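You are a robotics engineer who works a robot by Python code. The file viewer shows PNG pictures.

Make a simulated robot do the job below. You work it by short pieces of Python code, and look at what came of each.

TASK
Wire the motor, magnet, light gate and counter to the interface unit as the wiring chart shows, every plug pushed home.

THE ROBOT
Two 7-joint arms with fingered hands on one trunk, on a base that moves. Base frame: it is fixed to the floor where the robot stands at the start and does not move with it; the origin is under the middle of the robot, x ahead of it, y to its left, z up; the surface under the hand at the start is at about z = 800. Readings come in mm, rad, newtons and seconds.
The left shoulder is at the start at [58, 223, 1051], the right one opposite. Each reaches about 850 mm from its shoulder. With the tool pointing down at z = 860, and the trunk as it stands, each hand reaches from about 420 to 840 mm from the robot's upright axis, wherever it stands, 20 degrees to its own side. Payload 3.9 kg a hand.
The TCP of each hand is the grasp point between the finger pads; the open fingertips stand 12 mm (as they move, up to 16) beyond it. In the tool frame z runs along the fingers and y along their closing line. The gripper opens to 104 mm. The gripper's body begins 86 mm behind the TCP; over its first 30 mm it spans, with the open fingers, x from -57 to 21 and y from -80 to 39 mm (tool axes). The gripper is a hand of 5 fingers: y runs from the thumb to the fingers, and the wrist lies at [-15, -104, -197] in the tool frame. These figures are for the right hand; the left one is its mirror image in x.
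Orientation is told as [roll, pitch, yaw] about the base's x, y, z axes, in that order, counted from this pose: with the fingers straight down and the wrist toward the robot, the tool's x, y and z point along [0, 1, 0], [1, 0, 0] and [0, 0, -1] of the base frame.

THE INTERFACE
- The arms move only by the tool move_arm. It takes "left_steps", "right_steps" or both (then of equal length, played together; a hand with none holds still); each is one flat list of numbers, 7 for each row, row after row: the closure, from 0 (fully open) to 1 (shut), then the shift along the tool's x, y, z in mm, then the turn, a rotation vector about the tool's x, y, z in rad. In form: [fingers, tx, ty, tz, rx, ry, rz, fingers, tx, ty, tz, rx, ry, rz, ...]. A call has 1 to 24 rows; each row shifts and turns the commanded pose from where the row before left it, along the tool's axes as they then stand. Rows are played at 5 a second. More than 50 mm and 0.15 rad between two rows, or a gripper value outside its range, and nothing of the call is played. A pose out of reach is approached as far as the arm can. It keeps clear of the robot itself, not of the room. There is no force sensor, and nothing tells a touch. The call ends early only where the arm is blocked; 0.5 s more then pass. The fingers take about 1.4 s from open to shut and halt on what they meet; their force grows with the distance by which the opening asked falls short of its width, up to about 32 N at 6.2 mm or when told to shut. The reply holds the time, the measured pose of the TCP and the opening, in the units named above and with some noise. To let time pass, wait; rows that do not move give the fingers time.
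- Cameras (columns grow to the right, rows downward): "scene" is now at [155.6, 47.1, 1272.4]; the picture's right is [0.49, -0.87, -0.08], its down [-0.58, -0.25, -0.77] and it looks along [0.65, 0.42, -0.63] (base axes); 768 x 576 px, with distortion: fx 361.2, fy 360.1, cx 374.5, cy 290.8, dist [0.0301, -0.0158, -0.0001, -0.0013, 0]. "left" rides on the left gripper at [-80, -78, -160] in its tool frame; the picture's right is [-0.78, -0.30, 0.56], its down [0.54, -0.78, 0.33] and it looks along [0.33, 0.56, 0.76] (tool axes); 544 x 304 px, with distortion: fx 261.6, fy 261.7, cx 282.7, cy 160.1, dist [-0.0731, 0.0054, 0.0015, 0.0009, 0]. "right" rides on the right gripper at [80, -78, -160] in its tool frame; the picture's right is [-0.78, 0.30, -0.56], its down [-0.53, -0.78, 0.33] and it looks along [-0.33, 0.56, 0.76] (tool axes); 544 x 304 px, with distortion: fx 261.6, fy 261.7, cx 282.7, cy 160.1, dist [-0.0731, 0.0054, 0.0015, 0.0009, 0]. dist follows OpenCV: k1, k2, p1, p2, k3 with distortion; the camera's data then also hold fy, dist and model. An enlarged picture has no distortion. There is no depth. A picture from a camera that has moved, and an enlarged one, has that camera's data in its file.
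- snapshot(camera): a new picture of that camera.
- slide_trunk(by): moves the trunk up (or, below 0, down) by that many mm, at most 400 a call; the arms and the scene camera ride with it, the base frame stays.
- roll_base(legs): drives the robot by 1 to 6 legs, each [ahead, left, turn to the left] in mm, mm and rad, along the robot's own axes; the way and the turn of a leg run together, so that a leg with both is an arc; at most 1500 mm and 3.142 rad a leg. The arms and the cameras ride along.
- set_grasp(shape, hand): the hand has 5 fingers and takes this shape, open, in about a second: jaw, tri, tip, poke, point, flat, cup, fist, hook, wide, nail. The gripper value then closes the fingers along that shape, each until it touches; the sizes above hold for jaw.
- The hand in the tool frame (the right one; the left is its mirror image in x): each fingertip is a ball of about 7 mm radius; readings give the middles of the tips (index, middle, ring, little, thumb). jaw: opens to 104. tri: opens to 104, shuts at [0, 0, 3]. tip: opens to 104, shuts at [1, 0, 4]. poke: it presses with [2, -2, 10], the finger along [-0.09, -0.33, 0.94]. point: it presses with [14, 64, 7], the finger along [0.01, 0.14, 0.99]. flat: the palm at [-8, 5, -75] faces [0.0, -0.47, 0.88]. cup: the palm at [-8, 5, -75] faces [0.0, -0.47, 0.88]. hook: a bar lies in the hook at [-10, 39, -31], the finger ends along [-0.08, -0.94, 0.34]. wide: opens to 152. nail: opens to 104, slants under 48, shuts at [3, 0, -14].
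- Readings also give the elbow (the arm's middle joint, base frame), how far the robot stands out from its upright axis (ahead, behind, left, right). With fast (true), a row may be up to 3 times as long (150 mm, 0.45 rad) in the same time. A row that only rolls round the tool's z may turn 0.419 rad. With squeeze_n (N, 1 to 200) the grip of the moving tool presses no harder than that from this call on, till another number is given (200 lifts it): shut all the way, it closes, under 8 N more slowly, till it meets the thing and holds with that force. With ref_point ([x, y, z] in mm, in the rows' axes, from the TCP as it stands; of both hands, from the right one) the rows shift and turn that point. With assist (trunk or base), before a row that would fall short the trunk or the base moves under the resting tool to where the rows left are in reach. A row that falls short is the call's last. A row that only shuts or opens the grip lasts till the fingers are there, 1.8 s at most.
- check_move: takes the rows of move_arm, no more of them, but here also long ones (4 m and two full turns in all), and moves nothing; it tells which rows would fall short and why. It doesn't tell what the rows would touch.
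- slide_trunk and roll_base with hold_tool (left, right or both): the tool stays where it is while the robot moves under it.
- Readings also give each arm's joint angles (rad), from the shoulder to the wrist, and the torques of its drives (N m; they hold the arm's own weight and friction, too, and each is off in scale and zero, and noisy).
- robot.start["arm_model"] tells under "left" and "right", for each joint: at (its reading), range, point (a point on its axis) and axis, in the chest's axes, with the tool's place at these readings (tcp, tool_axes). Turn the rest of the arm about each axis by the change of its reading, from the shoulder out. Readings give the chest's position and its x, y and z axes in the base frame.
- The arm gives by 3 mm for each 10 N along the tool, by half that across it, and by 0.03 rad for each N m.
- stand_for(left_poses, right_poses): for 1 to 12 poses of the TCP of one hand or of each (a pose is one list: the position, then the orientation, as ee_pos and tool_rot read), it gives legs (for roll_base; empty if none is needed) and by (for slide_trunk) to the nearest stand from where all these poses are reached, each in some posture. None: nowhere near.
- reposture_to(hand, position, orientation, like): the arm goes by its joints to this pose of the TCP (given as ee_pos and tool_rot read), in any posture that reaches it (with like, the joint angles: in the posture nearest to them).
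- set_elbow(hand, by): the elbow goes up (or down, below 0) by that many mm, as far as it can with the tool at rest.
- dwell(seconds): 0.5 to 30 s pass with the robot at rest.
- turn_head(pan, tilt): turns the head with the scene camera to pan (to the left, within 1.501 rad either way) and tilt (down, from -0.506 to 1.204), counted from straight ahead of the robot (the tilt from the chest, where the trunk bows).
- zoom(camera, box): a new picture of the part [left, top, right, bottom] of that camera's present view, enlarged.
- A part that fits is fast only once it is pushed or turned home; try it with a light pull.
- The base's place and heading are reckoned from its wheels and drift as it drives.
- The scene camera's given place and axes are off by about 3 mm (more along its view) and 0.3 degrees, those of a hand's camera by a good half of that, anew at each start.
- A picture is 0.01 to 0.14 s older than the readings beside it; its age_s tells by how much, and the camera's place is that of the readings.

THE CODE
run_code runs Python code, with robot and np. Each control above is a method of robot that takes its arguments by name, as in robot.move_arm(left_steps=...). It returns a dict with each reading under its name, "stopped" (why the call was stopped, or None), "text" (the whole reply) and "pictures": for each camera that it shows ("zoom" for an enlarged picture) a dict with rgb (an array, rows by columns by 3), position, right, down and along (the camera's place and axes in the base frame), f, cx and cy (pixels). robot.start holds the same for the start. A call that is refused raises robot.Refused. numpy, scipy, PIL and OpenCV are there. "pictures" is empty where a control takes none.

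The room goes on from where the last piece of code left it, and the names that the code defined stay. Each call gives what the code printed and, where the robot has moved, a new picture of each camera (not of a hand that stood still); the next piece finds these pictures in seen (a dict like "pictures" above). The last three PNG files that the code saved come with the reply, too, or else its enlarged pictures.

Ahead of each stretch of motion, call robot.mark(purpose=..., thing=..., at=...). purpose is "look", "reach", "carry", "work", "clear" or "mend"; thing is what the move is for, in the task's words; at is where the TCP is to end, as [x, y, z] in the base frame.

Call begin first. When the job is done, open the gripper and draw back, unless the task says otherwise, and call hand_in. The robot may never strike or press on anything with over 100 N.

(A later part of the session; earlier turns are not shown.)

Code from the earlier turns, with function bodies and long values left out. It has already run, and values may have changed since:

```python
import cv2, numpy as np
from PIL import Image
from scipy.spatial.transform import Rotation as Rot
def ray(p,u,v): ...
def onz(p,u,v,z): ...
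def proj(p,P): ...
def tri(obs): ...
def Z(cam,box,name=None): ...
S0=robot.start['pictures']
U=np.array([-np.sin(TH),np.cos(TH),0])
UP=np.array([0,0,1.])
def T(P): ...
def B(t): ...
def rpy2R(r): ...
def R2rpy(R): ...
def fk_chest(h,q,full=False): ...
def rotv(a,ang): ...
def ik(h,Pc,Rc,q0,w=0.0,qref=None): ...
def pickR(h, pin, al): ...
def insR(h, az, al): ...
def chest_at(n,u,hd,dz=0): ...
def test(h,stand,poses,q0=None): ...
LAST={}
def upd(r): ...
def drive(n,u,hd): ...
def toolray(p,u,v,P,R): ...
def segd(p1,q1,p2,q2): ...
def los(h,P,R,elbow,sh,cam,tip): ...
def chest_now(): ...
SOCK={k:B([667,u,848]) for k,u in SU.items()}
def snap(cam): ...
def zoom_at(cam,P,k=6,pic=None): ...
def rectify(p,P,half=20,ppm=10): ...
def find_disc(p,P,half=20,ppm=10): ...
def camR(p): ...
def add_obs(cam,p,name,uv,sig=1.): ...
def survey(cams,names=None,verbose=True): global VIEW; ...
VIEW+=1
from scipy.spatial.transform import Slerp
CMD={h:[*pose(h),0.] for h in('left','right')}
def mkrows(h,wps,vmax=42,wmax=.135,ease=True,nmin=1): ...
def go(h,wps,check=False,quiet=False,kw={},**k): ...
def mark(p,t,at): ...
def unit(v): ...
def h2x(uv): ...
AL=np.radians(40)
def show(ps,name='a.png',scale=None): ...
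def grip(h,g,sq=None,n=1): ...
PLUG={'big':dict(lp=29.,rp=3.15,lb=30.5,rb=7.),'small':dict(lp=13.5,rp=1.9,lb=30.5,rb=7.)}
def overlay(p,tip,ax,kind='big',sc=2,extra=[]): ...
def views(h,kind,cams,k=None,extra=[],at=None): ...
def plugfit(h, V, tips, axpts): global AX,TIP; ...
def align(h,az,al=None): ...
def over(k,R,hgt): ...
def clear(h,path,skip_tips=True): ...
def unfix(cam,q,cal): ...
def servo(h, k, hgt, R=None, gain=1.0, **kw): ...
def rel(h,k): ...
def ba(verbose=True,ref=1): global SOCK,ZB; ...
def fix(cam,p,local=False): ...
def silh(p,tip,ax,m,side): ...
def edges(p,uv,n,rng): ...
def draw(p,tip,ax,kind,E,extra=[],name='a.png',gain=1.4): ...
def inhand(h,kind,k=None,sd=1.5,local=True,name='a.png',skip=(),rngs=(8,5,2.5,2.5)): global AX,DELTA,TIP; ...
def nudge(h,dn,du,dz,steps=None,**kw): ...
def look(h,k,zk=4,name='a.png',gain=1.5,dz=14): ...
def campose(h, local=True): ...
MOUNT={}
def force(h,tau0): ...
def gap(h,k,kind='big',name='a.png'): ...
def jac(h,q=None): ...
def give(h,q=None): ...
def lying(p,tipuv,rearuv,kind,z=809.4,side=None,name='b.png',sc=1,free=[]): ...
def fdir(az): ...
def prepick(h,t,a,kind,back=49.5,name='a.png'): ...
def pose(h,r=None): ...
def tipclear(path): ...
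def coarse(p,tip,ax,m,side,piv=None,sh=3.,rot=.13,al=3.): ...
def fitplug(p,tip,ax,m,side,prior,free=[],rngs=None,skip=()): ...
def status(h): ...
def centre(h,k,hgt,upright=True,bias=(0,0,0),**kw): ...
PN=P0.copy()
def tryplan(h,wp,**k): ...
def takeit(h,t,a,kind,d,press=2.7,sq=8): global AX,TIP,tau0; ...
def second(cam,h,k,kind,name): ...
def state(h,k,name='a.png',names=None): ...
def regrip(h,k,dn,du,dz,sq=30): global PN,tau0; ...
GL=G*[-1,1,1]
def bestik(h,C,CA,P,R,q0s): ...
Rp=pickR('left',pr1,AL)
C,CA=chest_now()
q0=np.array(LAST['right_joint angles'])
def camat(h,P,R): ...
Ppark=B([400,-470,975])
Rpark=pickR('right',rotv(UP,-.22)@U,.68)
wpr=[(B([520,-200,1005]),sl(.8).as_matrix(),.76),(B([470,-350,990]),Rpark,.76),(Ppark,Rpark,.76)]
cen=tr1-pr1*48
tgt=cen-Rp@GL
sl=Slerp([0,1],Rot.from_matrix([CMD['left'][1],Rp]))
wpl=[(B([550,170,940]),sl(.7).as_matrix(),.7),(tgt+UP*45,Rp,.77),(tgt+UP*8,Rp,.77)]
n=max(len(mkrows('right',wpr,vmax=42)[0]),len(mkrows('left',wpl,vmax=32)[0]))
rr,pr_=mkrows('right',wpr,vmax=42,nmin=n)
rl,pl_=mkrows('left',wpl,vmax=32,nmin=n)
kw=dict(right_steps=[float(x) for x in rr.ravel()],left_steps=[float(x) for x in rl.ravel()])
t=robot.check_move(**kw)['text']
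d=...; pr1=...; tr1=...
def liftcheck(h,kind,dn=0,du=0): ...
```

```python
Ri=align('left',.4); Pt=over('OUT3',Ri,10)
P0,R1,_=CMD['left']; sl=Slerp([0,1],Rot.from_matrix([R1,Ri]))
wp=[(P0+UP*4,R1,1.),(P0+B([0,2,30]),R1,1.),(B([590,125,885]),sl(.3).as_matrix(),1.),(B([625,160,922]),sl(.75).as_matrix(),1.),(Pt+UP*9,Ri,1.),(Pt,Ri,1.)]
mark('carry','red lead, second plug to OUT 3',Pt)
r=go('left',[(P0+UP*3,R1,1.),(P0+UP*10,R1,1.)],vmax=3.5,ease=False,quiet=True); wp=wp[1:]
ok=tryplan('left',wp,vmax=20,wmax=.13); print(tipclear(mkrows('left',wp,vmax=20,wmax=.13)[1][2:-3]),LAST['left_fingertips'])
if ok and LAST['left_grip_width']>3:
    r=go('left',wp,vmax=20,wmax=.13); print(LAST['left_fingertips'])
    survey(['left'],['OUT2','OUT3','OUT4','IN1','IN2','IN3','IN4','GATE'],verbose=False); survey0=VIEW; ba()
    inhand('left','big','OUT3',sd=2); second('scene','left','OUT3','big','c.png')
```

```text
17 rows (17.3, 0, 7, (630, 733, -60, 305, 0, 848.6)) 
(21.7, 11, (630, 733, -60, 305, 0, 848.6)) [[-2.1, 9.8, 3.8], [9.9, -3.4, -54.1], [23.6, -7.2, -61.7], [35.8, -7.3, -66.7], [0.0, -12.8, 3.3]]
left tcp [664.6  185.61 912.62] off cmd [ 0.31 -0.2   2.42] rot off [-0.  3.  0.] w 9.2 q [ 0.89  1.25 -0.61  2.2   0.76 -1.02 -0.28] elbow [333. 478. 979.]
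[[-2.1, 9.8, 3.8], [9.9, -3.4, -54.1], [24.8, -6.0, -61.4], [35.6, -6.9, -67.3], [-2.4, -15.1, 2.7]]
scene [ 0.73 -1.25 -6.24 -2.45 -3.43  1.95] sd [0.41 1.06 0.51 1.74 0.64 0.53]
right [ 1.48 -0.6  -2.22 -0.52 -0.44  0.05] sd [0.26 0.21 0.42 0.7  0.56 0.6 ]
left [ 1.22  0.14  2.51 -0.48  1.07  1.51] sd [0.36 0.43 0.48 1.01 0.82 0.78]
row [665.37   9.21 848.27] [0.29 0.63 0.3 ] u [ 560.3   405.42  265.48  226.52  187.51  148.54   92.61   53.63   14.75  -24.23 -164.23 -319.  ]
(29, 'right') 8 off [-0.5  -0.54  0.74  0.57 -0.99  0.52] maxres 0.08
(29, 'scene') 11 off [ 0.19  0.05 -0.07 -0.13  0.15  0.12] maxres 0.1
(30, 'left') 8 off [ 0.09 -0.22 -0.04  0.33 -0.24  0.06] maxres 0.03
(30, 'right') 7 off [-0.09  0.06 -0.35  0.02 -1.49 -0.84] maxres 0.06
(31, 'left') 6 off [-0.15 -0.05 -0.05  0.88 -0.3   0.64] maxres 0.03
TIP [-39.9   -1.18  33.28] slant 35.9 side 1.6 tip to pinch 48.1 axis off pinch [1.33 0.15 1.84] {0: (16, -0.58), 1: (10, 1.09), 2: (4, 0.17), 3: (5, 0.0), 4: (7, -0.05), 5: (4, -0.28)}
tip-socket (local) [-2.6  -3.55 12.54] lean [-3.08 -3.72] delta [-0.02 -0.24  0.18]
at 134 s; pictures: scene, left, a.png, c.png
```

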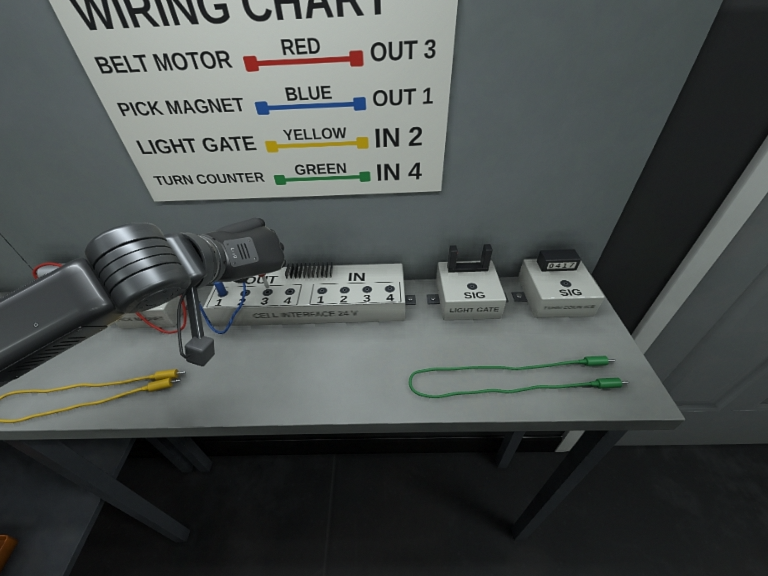

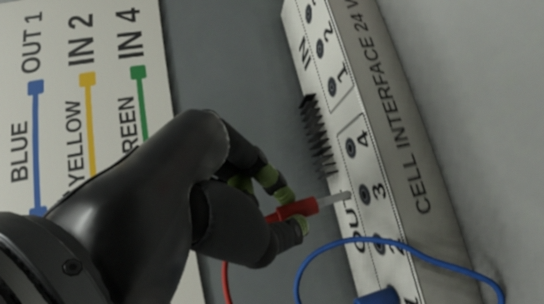

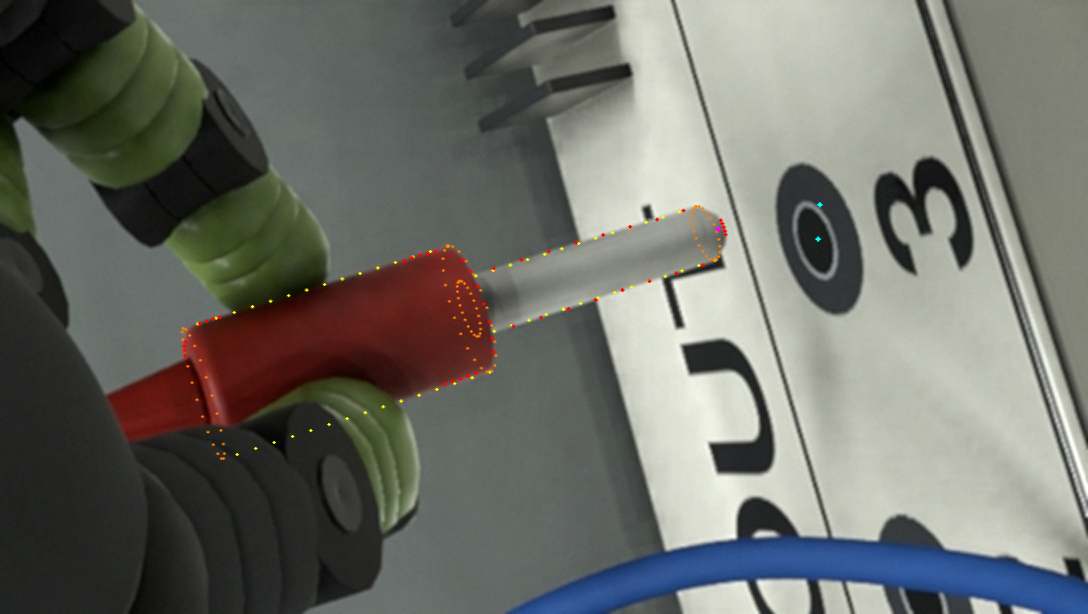

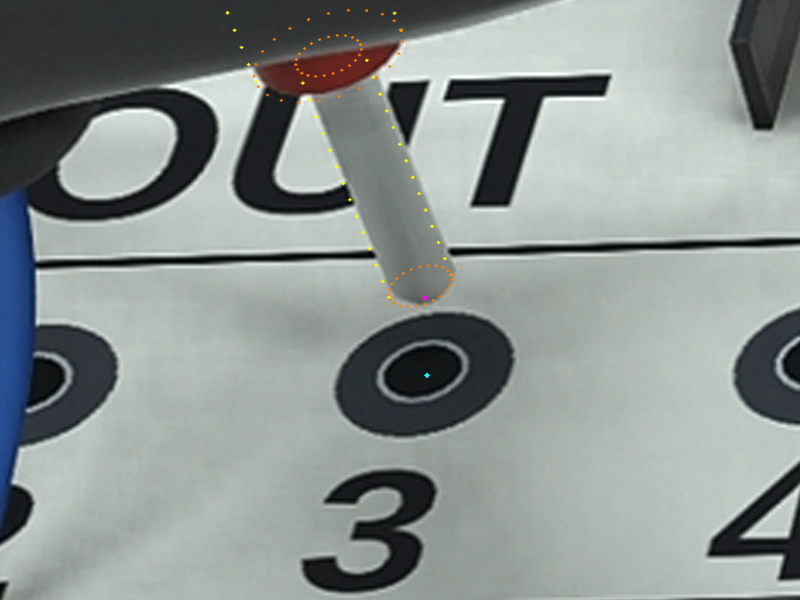

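```python
r=centre('left','OUT3',3.5,vmax=4,wmax=.05,bias=(0,.3,0))
survey(['left','scene'],['OUT3','OUT4','IN1','IN2','IN3'],verbose=False); ba(False)
inhand('left','big','OUT3',sd=2); second('scene','left','OUT3','big','c.png')
```

```text
left tcp [663.42 186.68 901.28] off cmd [-0.68  0.39  0.31] rot off [-5.  2. -1.] w 6.0 q [ 0.85  1.24 -0.64  2.23  0.63 -1.03 -0.26] elbow [334. 478. 971.]
(32, 'left') 5 off [-0.95 -0.29  0.01  0.67 -1.38 -0.15] maxres 0.03
(32, 'scene') 5 off [ 0.06  0.06 -0.01 -0.14  0.14 -0.03] maxres 0.03
TIP [-39.48  -2.01  32.8 ] slant 34.7 side -0.0 tip to pinch 47.9 axis off pinch [ 1.   -0.31  1.44] {0: (16, -0.25), 1: (10, 1.39), 2: (4, -0.01), 3: (5, -0.11), 4: (7, -0.0), 5: (4, -0.26)}
tip-socket (local) [-1.6   0.39  3.1 ] lean [-1.81  0.7 ] delta [ 0.16 -0.78  1.03]
at 135 s; pictures: scene, left, a.png, c.png
```

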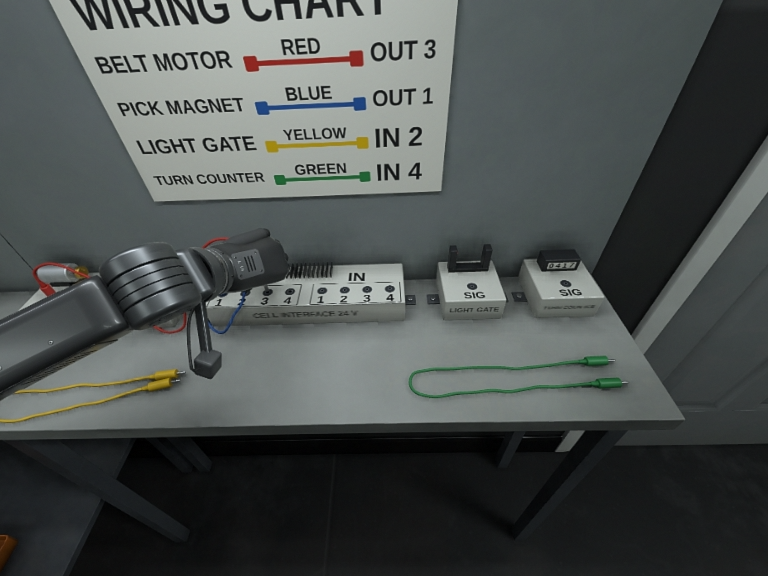

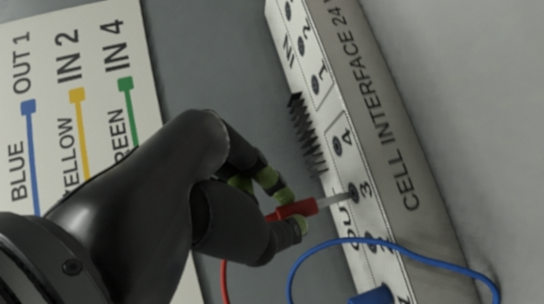

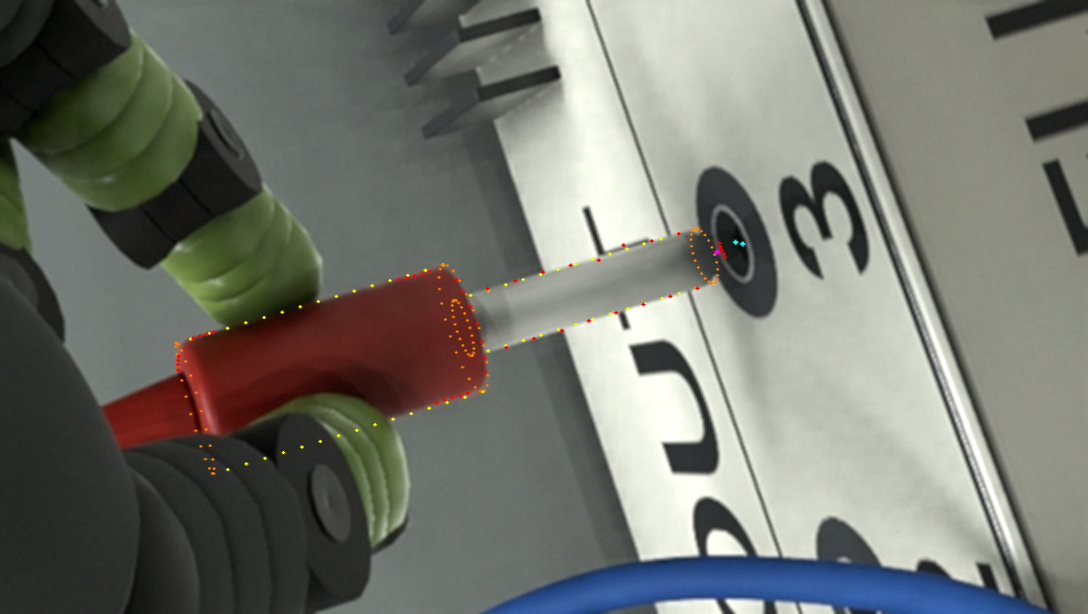

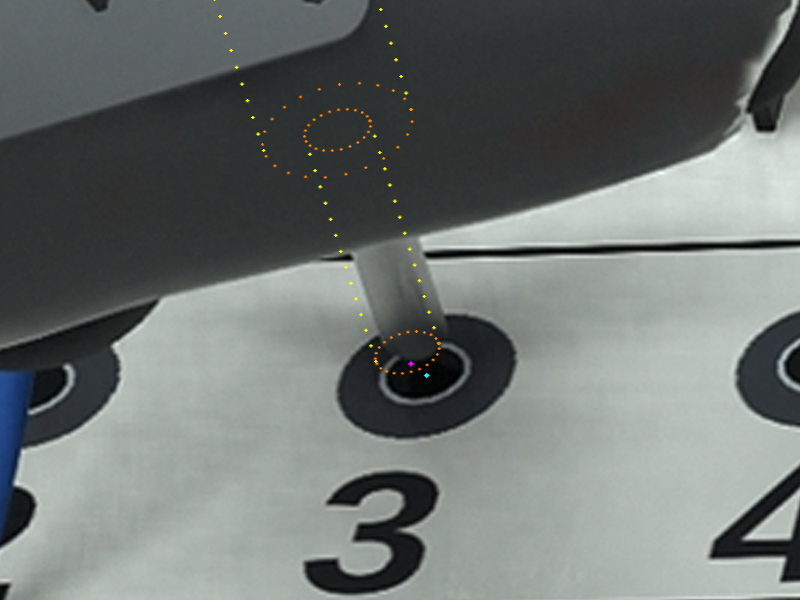

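```python
mark('work','red lead, second plug into OUT 3',over('OUT3',CMD['left'][1],-29))
tau0=np.array(LAST['left_joint torques'])
r=nudge('left',-.3,-.3,-17,vmax=3.5,ease=False)
p=state('left','OUT3')
```

```text
left tcp [663.14 183.94 886.37] off cmd [-0.65 -2.04  2.4 ] rot off [-3. -2.  1.] w 8.0 q [ 0.81  1.24 -0.65  2.22  0.57 -1.   -0.24] elbow [329. 477. 966.]
(32, 'scene') 5 off [ 0.07  0.06 -0.01 -0.16  0.16 -0.04] maxres 0.04
(33, 'left') 6 off [ 0.06  1.09 -0.72 -0.27 -0.08 -0.13] maxres 0.06
pinch rel socket [-3.04 -1.02 36.3 ] along fingers -3.2 tips [-0.6  8.4  4.1] [ -0.5 -13.8   2.6] F [ 0.32  0.39 -4.21]
at 136 s; pictures: scene, left, a.png
```

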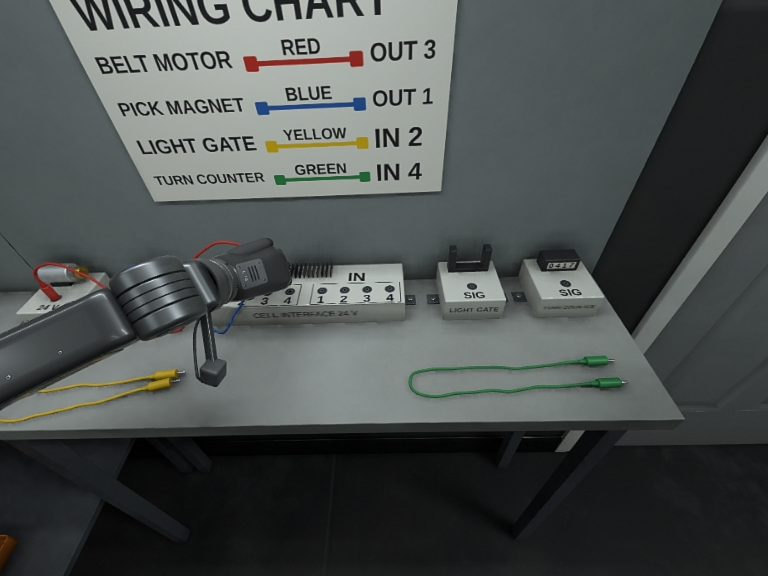

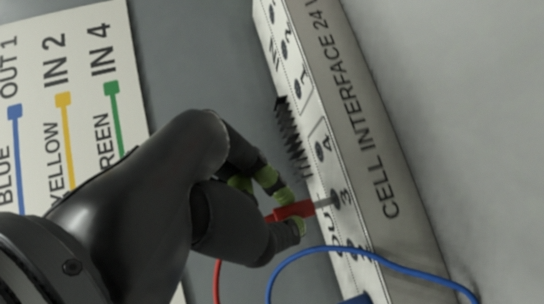

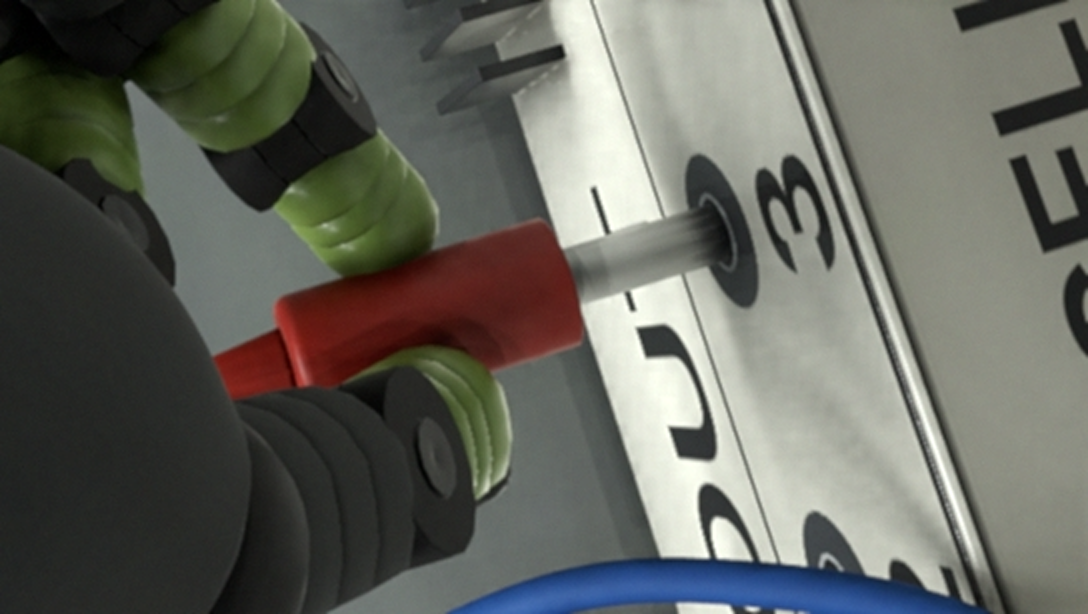

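```python
regrip('left','OUT3',3.5,1.9,8)
```

```text
left tcp [667.61 186.54 892.8 ] off cmd [ 0.31 -1.35  0.83] rot off [-7.  0.  1.] w 6.6 q [ 0.83  1.24 -0.64  2.21  0.6  -1.   -0.26] elbow [333. 477. 970.]
(33, 'left') 6 off [ 0.08  0.84 -0.61 -0.39 -0.01 -0.28] maxres 0.05
(34, 'left') 6 off [-0.14  0.85 -0.71  0.01 -0.31  0.73] maxres 0.03
pinch rel socket [ 1.16 -0.23 43.42] along fingers 1.0 tips [-1.2  8.9  3.6] [  0.  -11.8   1.2] F [0. 0. 0.]
give [ 0.23 -0.05  0.59]
at 139 s; pictures: scene, left, a.png
```

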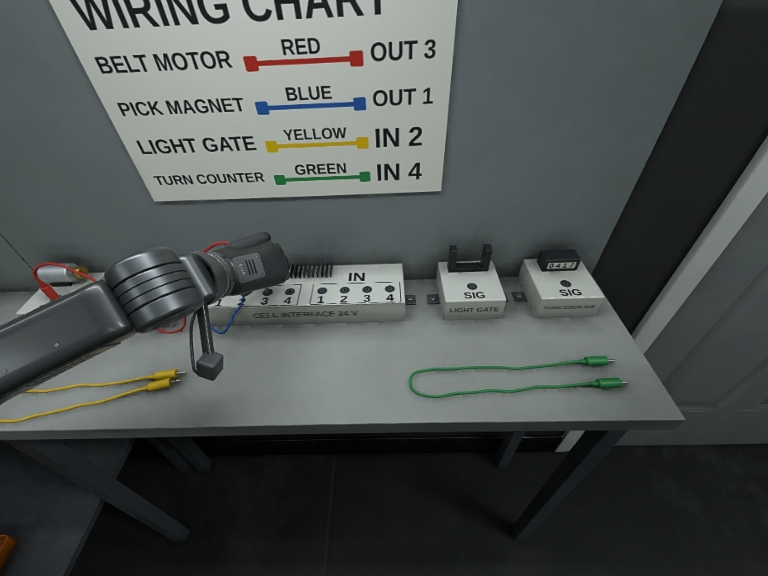

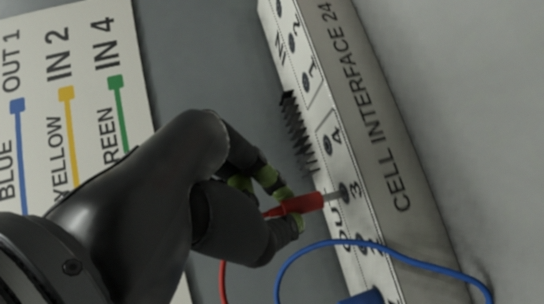

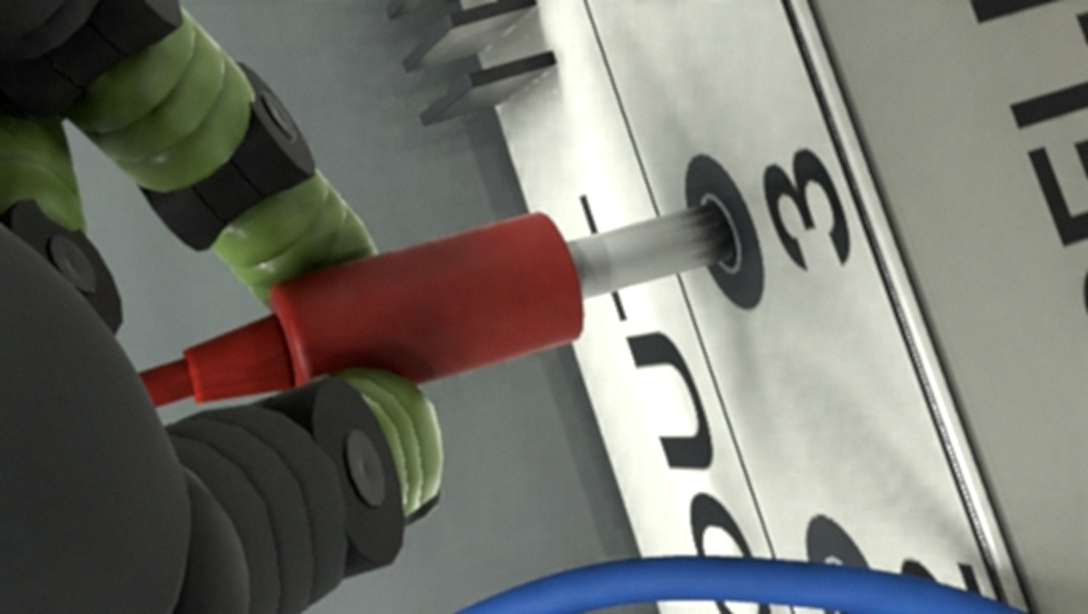

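```python
R1=CMD['left'][1]
r=go('left',[(PN+B([-1.7,.9,-8]),R1,1.),(PN+B([-1.7,.9,-20]),R1,1.)],vmax=2.5,ease=False)
p=state('left','OUT3')
```

```text
left tcp [666.51 188.39 883.46] off cmd [ 0.91 -0.39 11.49] rot off [ -1. -17.  -1.] w 6.6 q [ 0.78  1.25 -0.64  2.21  0.54 -0.96 -0.23] elbow [329. 480. 969.]
(34, 'left') 6 off [-0.15  1.01 -0.65  0.04 -0.36  0.76] maxres 0.04
(35, 'left') 6 off [ 0.03 -0.38 -0.16  0.29  0.18 -0.2 ] maxres 0.03
pinch rel socket [ 1.13  0.08 33.38] along fingers 1.1 tips [-1.7 10.4  3.9] [  1.4 -12.1   2. ] F [ -2.11   0.2  -14.61]
at 141 s; pictures: scene, left, a.png
```

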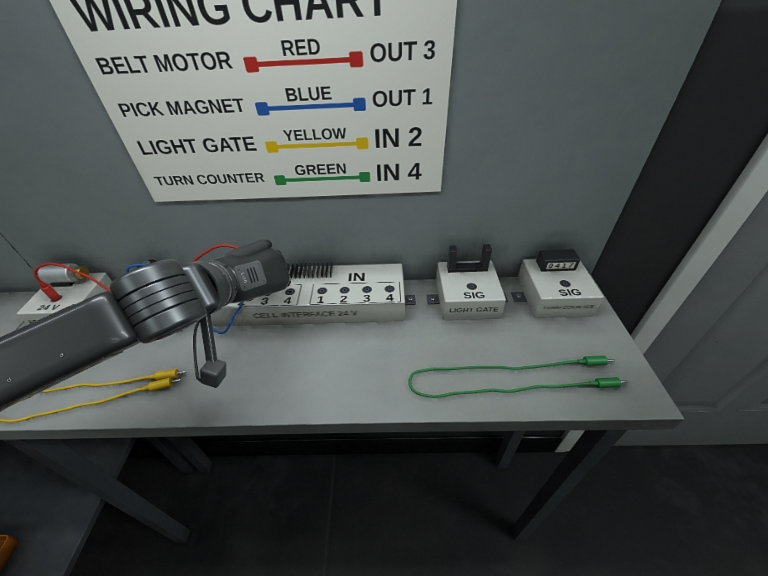

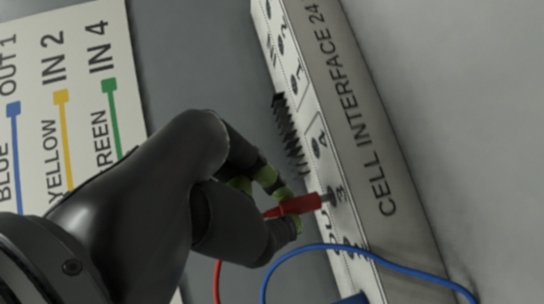

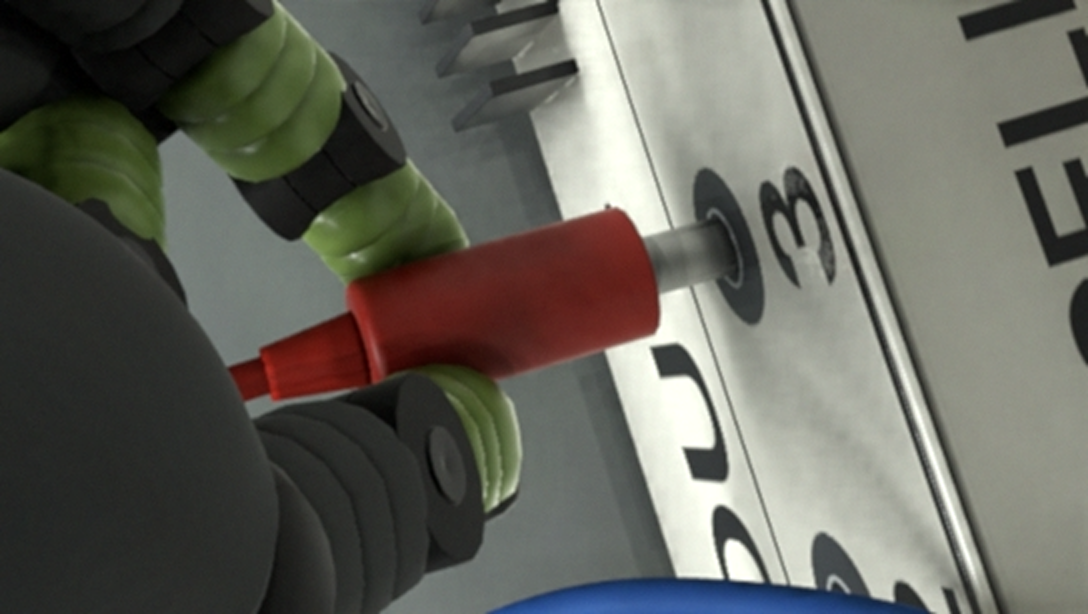

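```python
r=go('left',[(PN+B([-1.3,.9,-22.5]),R1,1.),(PN+B([-1.3,.9,-31]),R1,1.),(PN+B([-1.9,1.1,-35]),R1,1.)],vmax=2.5,ease=False)
p=state('left','OUT3')
```

```text
left tcp [666.08 187.61 871.44] off cmd [ 0.68 -1.38 14.47] rot off [  6. -23.  -0.] w 6.3 q [ 0.74  1.24 -0.65  2.2   0.49 -0.94 -0.21] elbow [323. 480. 964.]
(35, 'left') 6 off [ 0.04 -0.42 -0.18  0.34  0.21 -0.13] maxres 0.03
(36, 'left') 5 off [-0.05  0.12  0.09 -0.34 -0.17 -0.56] maxres 0.03
pinch rel socket [ 1.47  0.01 21.98] along fingers 1.4 tips [-1.7 10.4  3.9] [  2.4 -12.2   2.3] F [ -2.75  -1.19 -19.15]
at 143 s; pictures: scene, left, a.png
```

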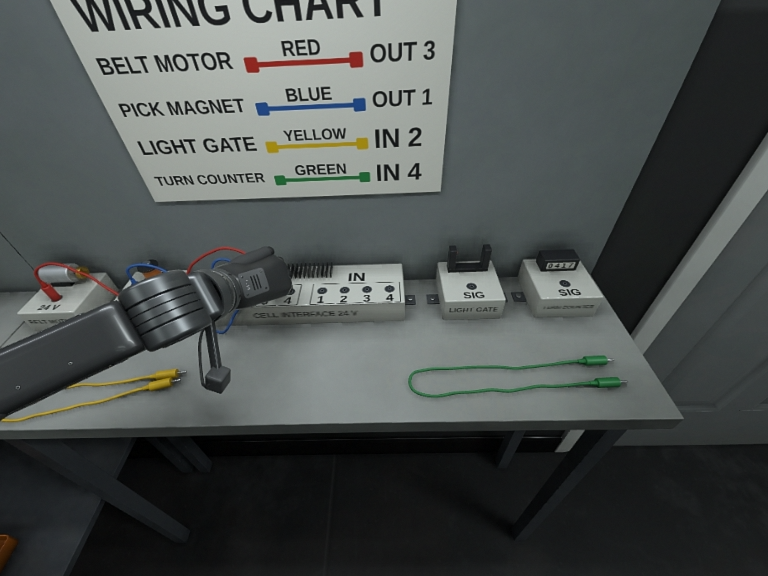

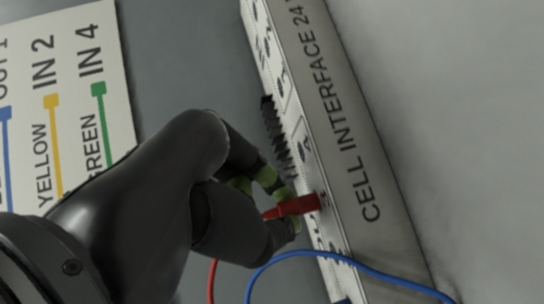

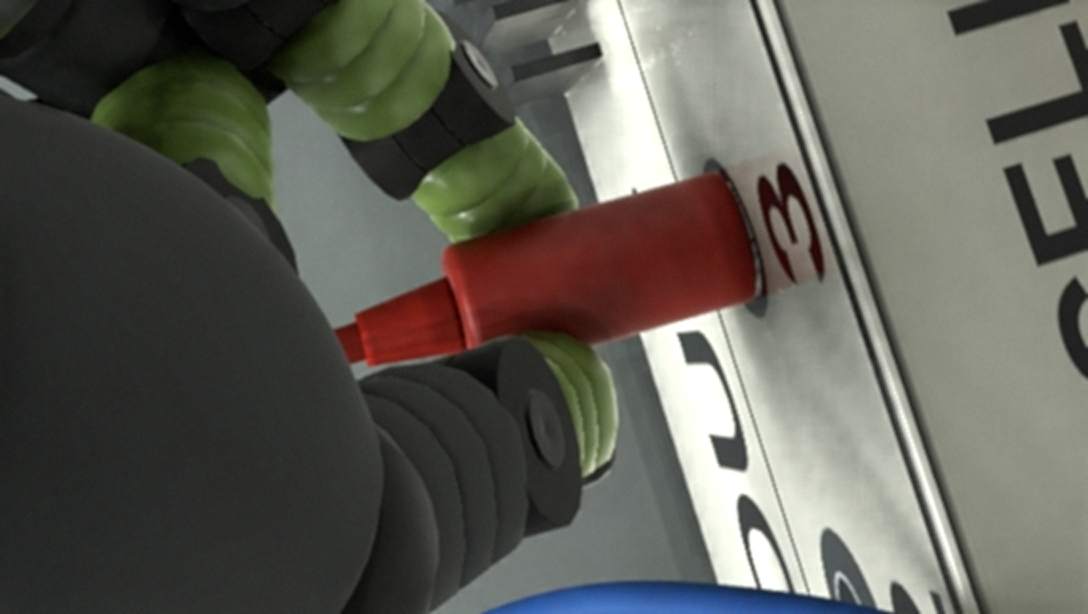

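```python
r=go('left',[(PN+B([.6,-.3,-17]),R1,1.)],vmax=4,ease=False)
p=state('left','OUT3')
py=fix('scene',Z('scene',[100,335,228,431])); show([py],'b.png')
pg=fix('scene',Z('scene',[530,325,658,421])); show([pg],'c.png')
```

```text
left tcp [668.52 186.57 873.59] off cmd [ 0.63 -1.02 -1.38] rot off [-2.  5.  3.] w 6.2 q [ 0.78  1.23 -0.65  2.2   0.55 -0.98 -0.24] elbow [334. 478. 964.]
(36, 'left') 5 off [-0.06  0.01  0.21 -0.33 -0.16 -0.58] maxres 0.03
(37, 'left') 6 off [ 0.01  0.67 -1.47  0.05 -0.16  0.12] maxres 0.04
pinch rel socket [ 1.85  0.04 24.06] along fingers 1.7 tips [-1.   9.3  3.5] [  0.5 -12.1   2.4] F [-0.11 -2.45  3.98]
at 144 s; pictures: scene, a.png, b.png, c.png
```

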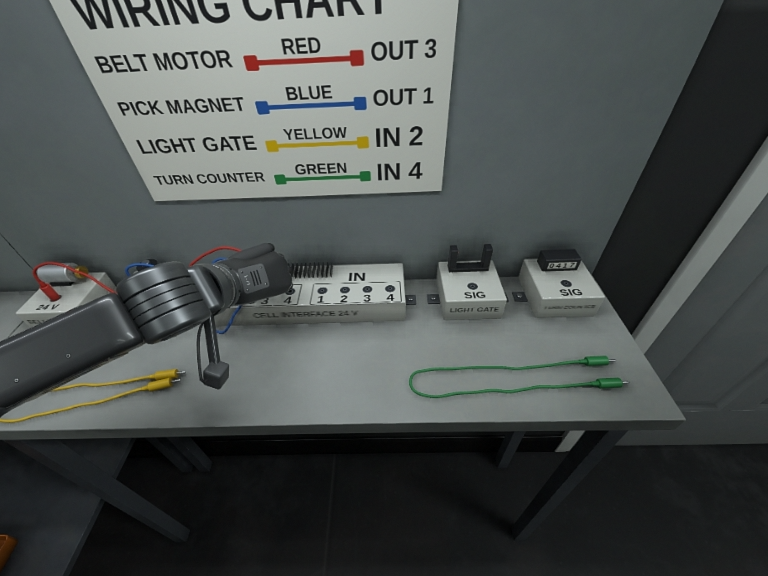

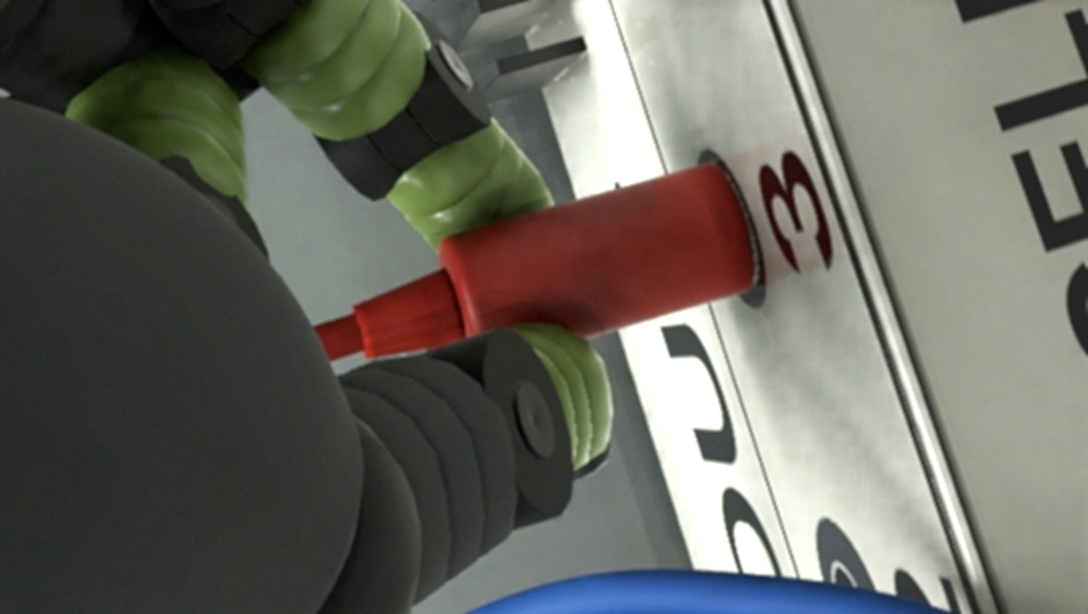

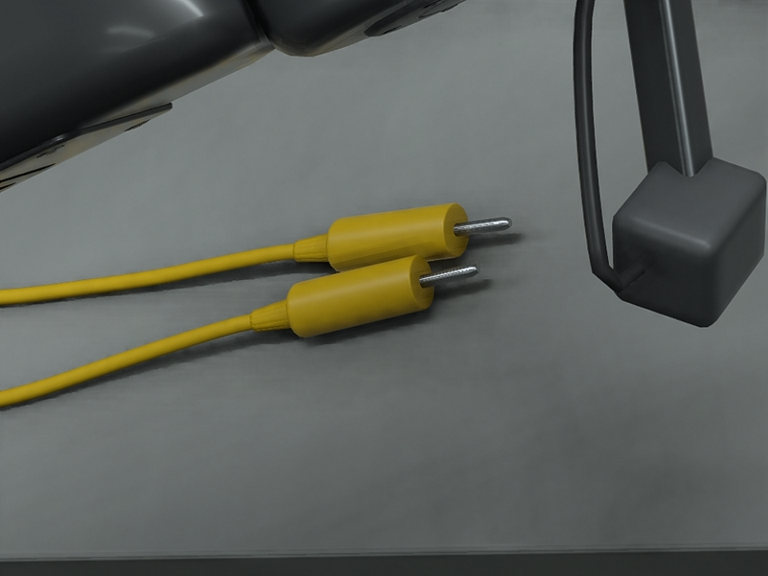

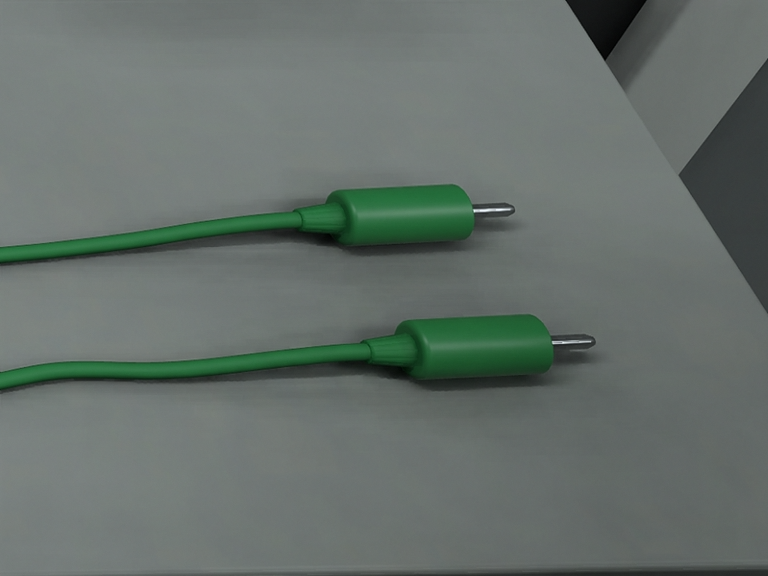

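```python
ZP=809.2
PLUG['small']=dict(lp=14.,rp=1.6,lb=29.6,rb=6.87)
tg1,pg1,m1=lying(pg,(514,209),(300,218),'small',z=ZP,name='a.png',free=['lp','rp','lb','rb'])
tg2,pg2,m2=lying(pg,(594,341),(365,351),'small',z=ZP,name='a.png',free=['lp','rp','lb','rb'])
for nm,uvs in dict(y1=[(511,224),(456,229),(295,251),(200,268),(100,285)],y2=[(478,271),(421,282),(252,320),(180,343),(100,372)]).items():
    print(nm,[T(onz(py,*uv,ZP if i<3 else 806))[:2].round(1) for i,uv in enumerate(uvs)])
```

```text
tip [ 535.26 -352.52  809.2 ] dir [ 0.03 -1.    0.  ] {0: (14, 0.06), 1: (10, -0.09), 2: (4, 0.04), 3: (5, 0.06), 4: (7, 0.06), 5: (4, -0.02)} {'lp': np.float64(13.366981351375454), 'rp': np.float64(1.728699138537706), 'lb': np.float64(29.676251052962073), 'rb': np.float64(6.852003292027333)}
tip [ 497.58 -353.53  809.2 ] dir [ 0.03 -1.    0.  ] {0: (13, -0.07), 1: (8, -0.01), 2: (4, -0.1), 3: (5, -0.07), 4: (7, -0.0), 5: (4, 0.03)} {'lp': np.float64(13.477743822028039), 'rp': np.float64(1.6887804059986378), 'lb': np.float64(29.6741780687535), 'rb': np.float64(6.896030155666785)}
y1 [array([533.5, 297. ]), array([532.5, 311. ]), array([527.1, 351.1]), array([524.8, 376.6]), array([520.5, 400.8])]
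y2 [array([519.6, 300.2]), array([516.8, 313.8]), array([507. , 352.9]), array([503., 371.]), array([495.4, 387.6])]
at 144 s; pictures: a.png
```

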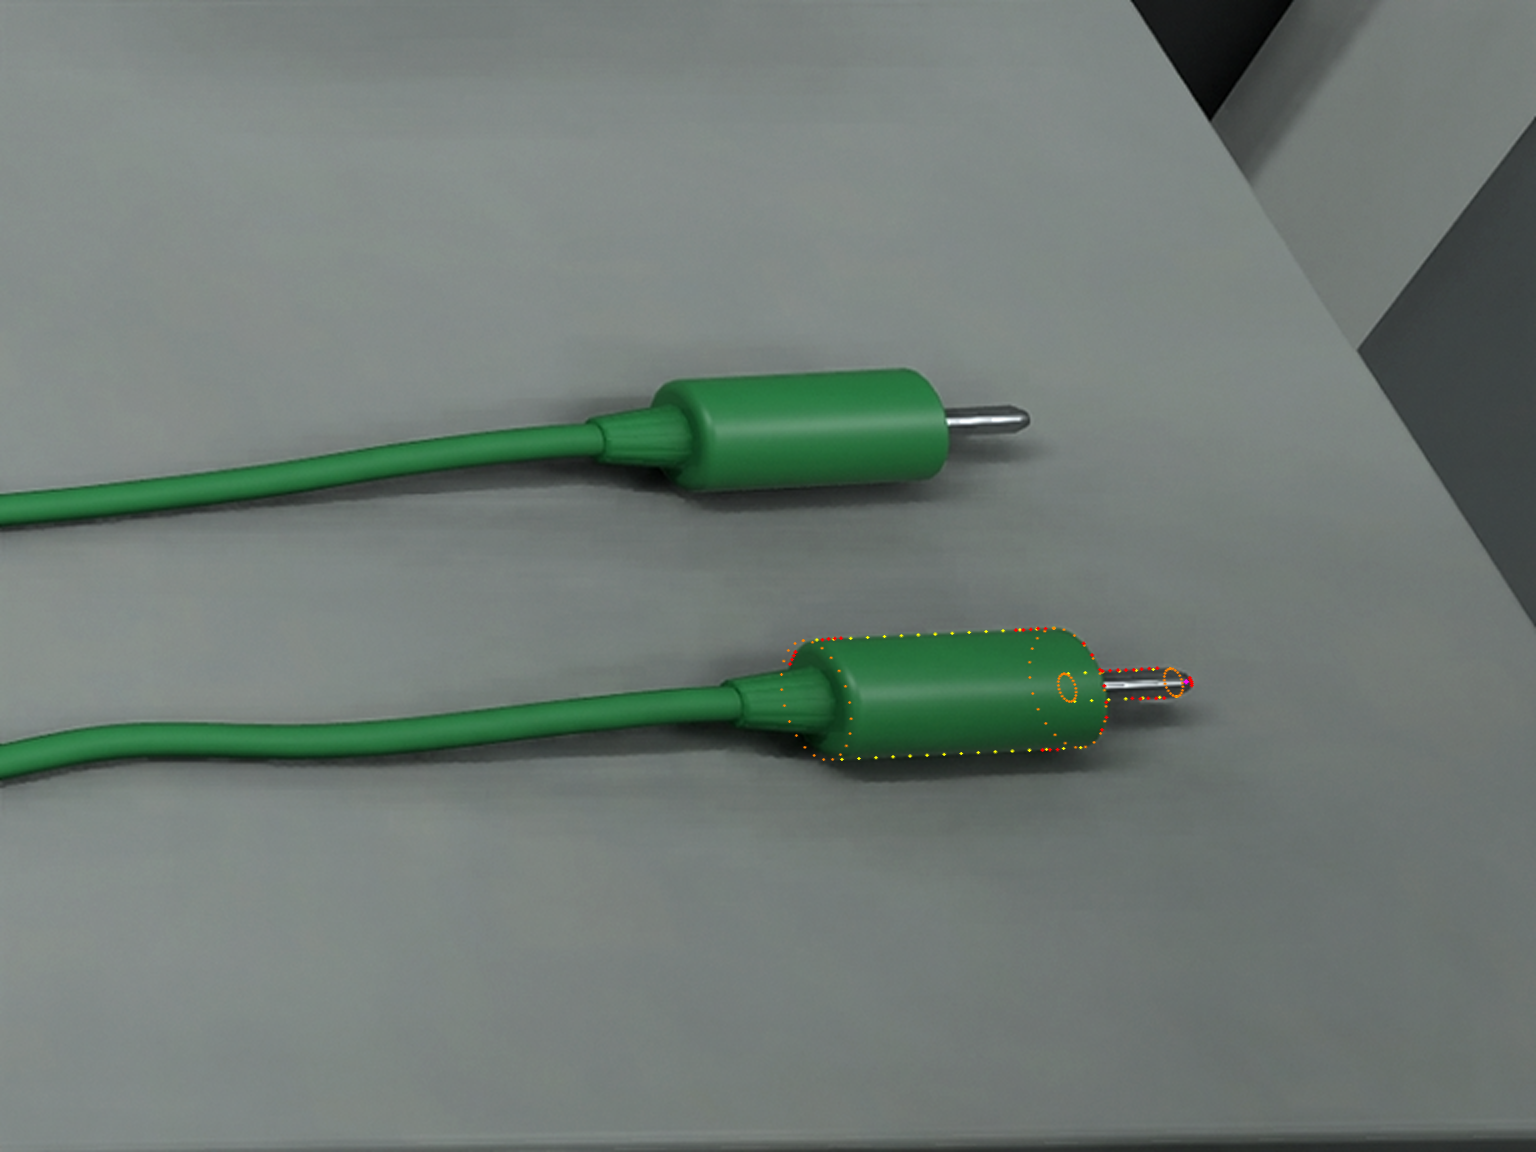

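```python
PLUG['small']=dict(lp=13.42,rp=1.71,lb=29.67,rb=6.87)
ty1=B([533.5,297,ZP]); py1=unit(B([533.5-527.1,297-351.1,0]))
Rp=pickR('left',py1,AL); cen=ty1-py1*32.5
start=B([530.3,360.5,ZP+1.2])-Rp@GL
def simarm(h,path,q=None):
    C,CA=chest_now(); q=np.array(LAST[h+'_joint angles']) if q is None else q; out=[]
    for P,R,g in path:
        q,e,m=ik(h,CA.T@(P-C),CA.T@R,q); out.append((T(C+CA@fk_chest(h,q,True)[2][3]).round(),round(m,2),round(e)))
    return out,q
P0,R0_,_=CMD['left']; sl=Slerp([0,1],Rot.from_matrix([R0_,Rp]))
wp=[(P0-fdir(.4)*52+UP*10,R0_,.76),(B([565,230,900]),sl(.35).as_matrix(),.8),(B([538,320,875]),sl(.85).as_matrix(),.86),(start+UP*35,Rp,.885),(start+UP*10,Rp,.885)]
rows,path=mkrows('left',wp,vmax=32,wmax=.135); o,q=simarm('left',path); print(len(rows)); print(*o[::3],o[-1],q,sep='\n')
```

```text
19
(array([329., 475., 964.]), 0.25, 0)
(array([ 303.,  498., 1000.]), 0.08, 0)
(array([ 244.,  516., 1115.]), 0.08, 0)
(array([ 199.,  509., 1165.]), 0.14, 0)
(array([ 191.,  485., 1219.]), 0.25, 0)
(array([ 251.,  431., 1274.]), 0.21, 0)
(array([ 274.,  456., 1233.]), 0.36, 0)
(array([ 274.,  456., 1233.]), 0.36, 0)
[ 0.03  2.21 -0.99  1.96  1.2   0.63  1.44]
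at 144 s; pictures: none, as the robot has not moved
```

```python
mark('clear','red lead, second plug',P0-fdir(.4)*52)
r=go('left',[(P0-UP*3,R0_,.78)],quiet=True); r=grip('left',.78)
wp=[(P0-fdir(.4)*52+UP*8,R0_,.76),(B([575,225,890]),sl(.45).as_matrix(),.8),(B([545,320,868]),sl(.9).as_matrix(),.86),(start+UP*35,Rp,.885),(start+UP*12,Rp,.885)]
if tryplan('left',wp,vmax=32,wmax=.135):
    mark('reach','yellow lead, first plug',cen-Rp@GL)
    r=go('left',wp,vmax=32,wmax=.135); print(LAST['left_fingertips'])
    P,R=pose('left'); ft=np.array(LAST['left_fingertips'])
    print('tips',T(P+R@ft[0]),T(P+R@ft[4]))
    pl=fix('left',zoom_at('left',B([520,335,809]),k=3)); ps=fix('scene',zoom_at('scene',B([520,345,809])))
    for p_,nm,sc in((pl,'a.png',2),(ps,'b.png',1)):
        im=cv2.resize(p_['rgb'],None,fx=sc,fy=sc,interpolation=cv2.INTER_CUBIC)
        for i in(0,4):
            Q=P+R@ft[i]; Q[2]=809.5; cv2.circle(im,tuple(((proj(p_,Q)+.5)*sc).astype(int).tolist()),4,(255,0,255),-1)
        Image.fromarray(im).save(nm)
```

```text
19 rows (23.8, 0, 3, (630, 733, -60, 305, 0, 848.6)) 
left tcp [530.35 361.59 825.45] off cmd [-0.63 -1.66  0.97] rot off [-4. -1.  0.] w 10.4 q [ 1.38  2.01 -1.66  1.97  2.41 -0.38 -0.1 ] elbow [ 135.  528. 1095.]
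[[-1.4, 12.7, 3.5], [9.3, -4.4, -46.8], [24.7, -6.4, -56.2], [35.7, -7.5, -62.1], [0.0, -14.2, 3.4]]
tips [543.36 359.78 823.66] [516.51 357.74 822.87]
at 151 s; pictures: scene, left, a.png, b.png
```

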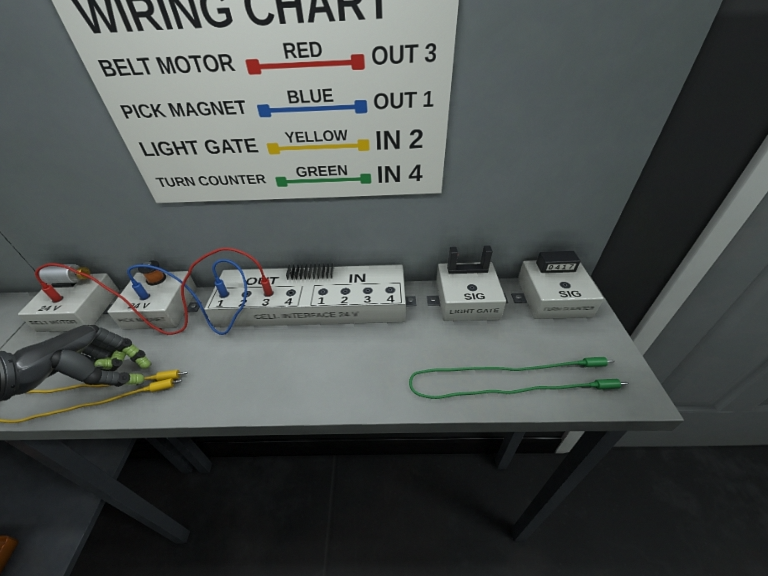

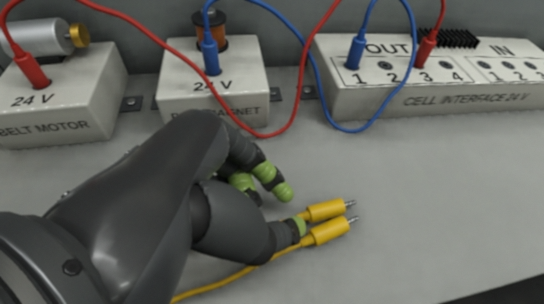

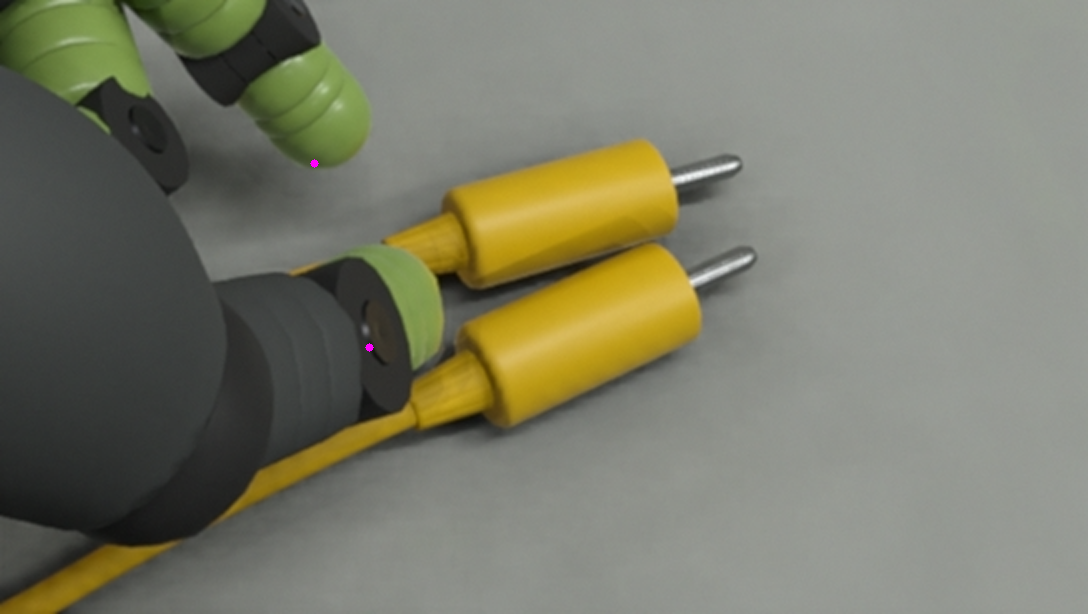

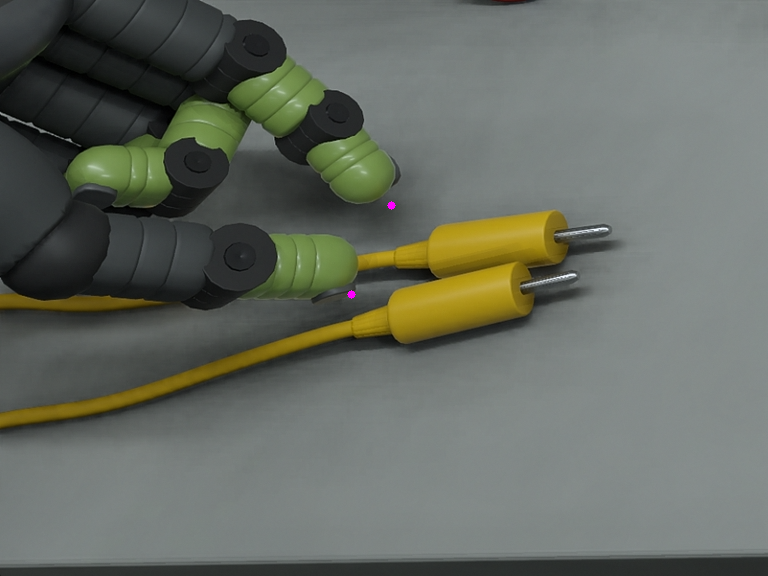

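```python
off=pose('left')[0]-CMD['left'][0]
def at(Q): return np.array(Q)-Rp@GL-off
wp=[(at(B([530,359,810.8])),Rp,.885),(at(B([527.5,357,810.6])),Rp,.60),(at(cen+UP*1.4),Rp,.62)]
r=go('left',wp[:1],vmax=5,ease=False,quiet=True)
r=go('left',wp[1:2],nmin=4,ease=False,quiet=True)
r=go('left',wp[2:],vmax=6,ease=False); print(LAST['left_fingertips'])
pl=fix('left',zoom_at('left',B([520,325,809]),k=2.6)); show([pl],'a.png'); ps=fix('scene',zoom_at('scene',B([515,335,809]))); show([ps],'b.png')
```

```text
left tcp [531.8  332.14 812.23] off cmd [ 0.81 -1.56  0.53] rot off [-2.  1.  1.] w 39.5 q [ 1.29  1.97 -1.64  2.04  2.35 -0.26 -0.03] elbow [ 155.  530. 1101.]
[[0.0, 27.7, 4.1], [9.3, -4.4, -46.8], [24.7, -6.4, -56.2], [35.7, -7.5, -62.1], [0.0, -27.6, 3.3]]
at 156 s; pictures: scene, left, a.png, b.png
```

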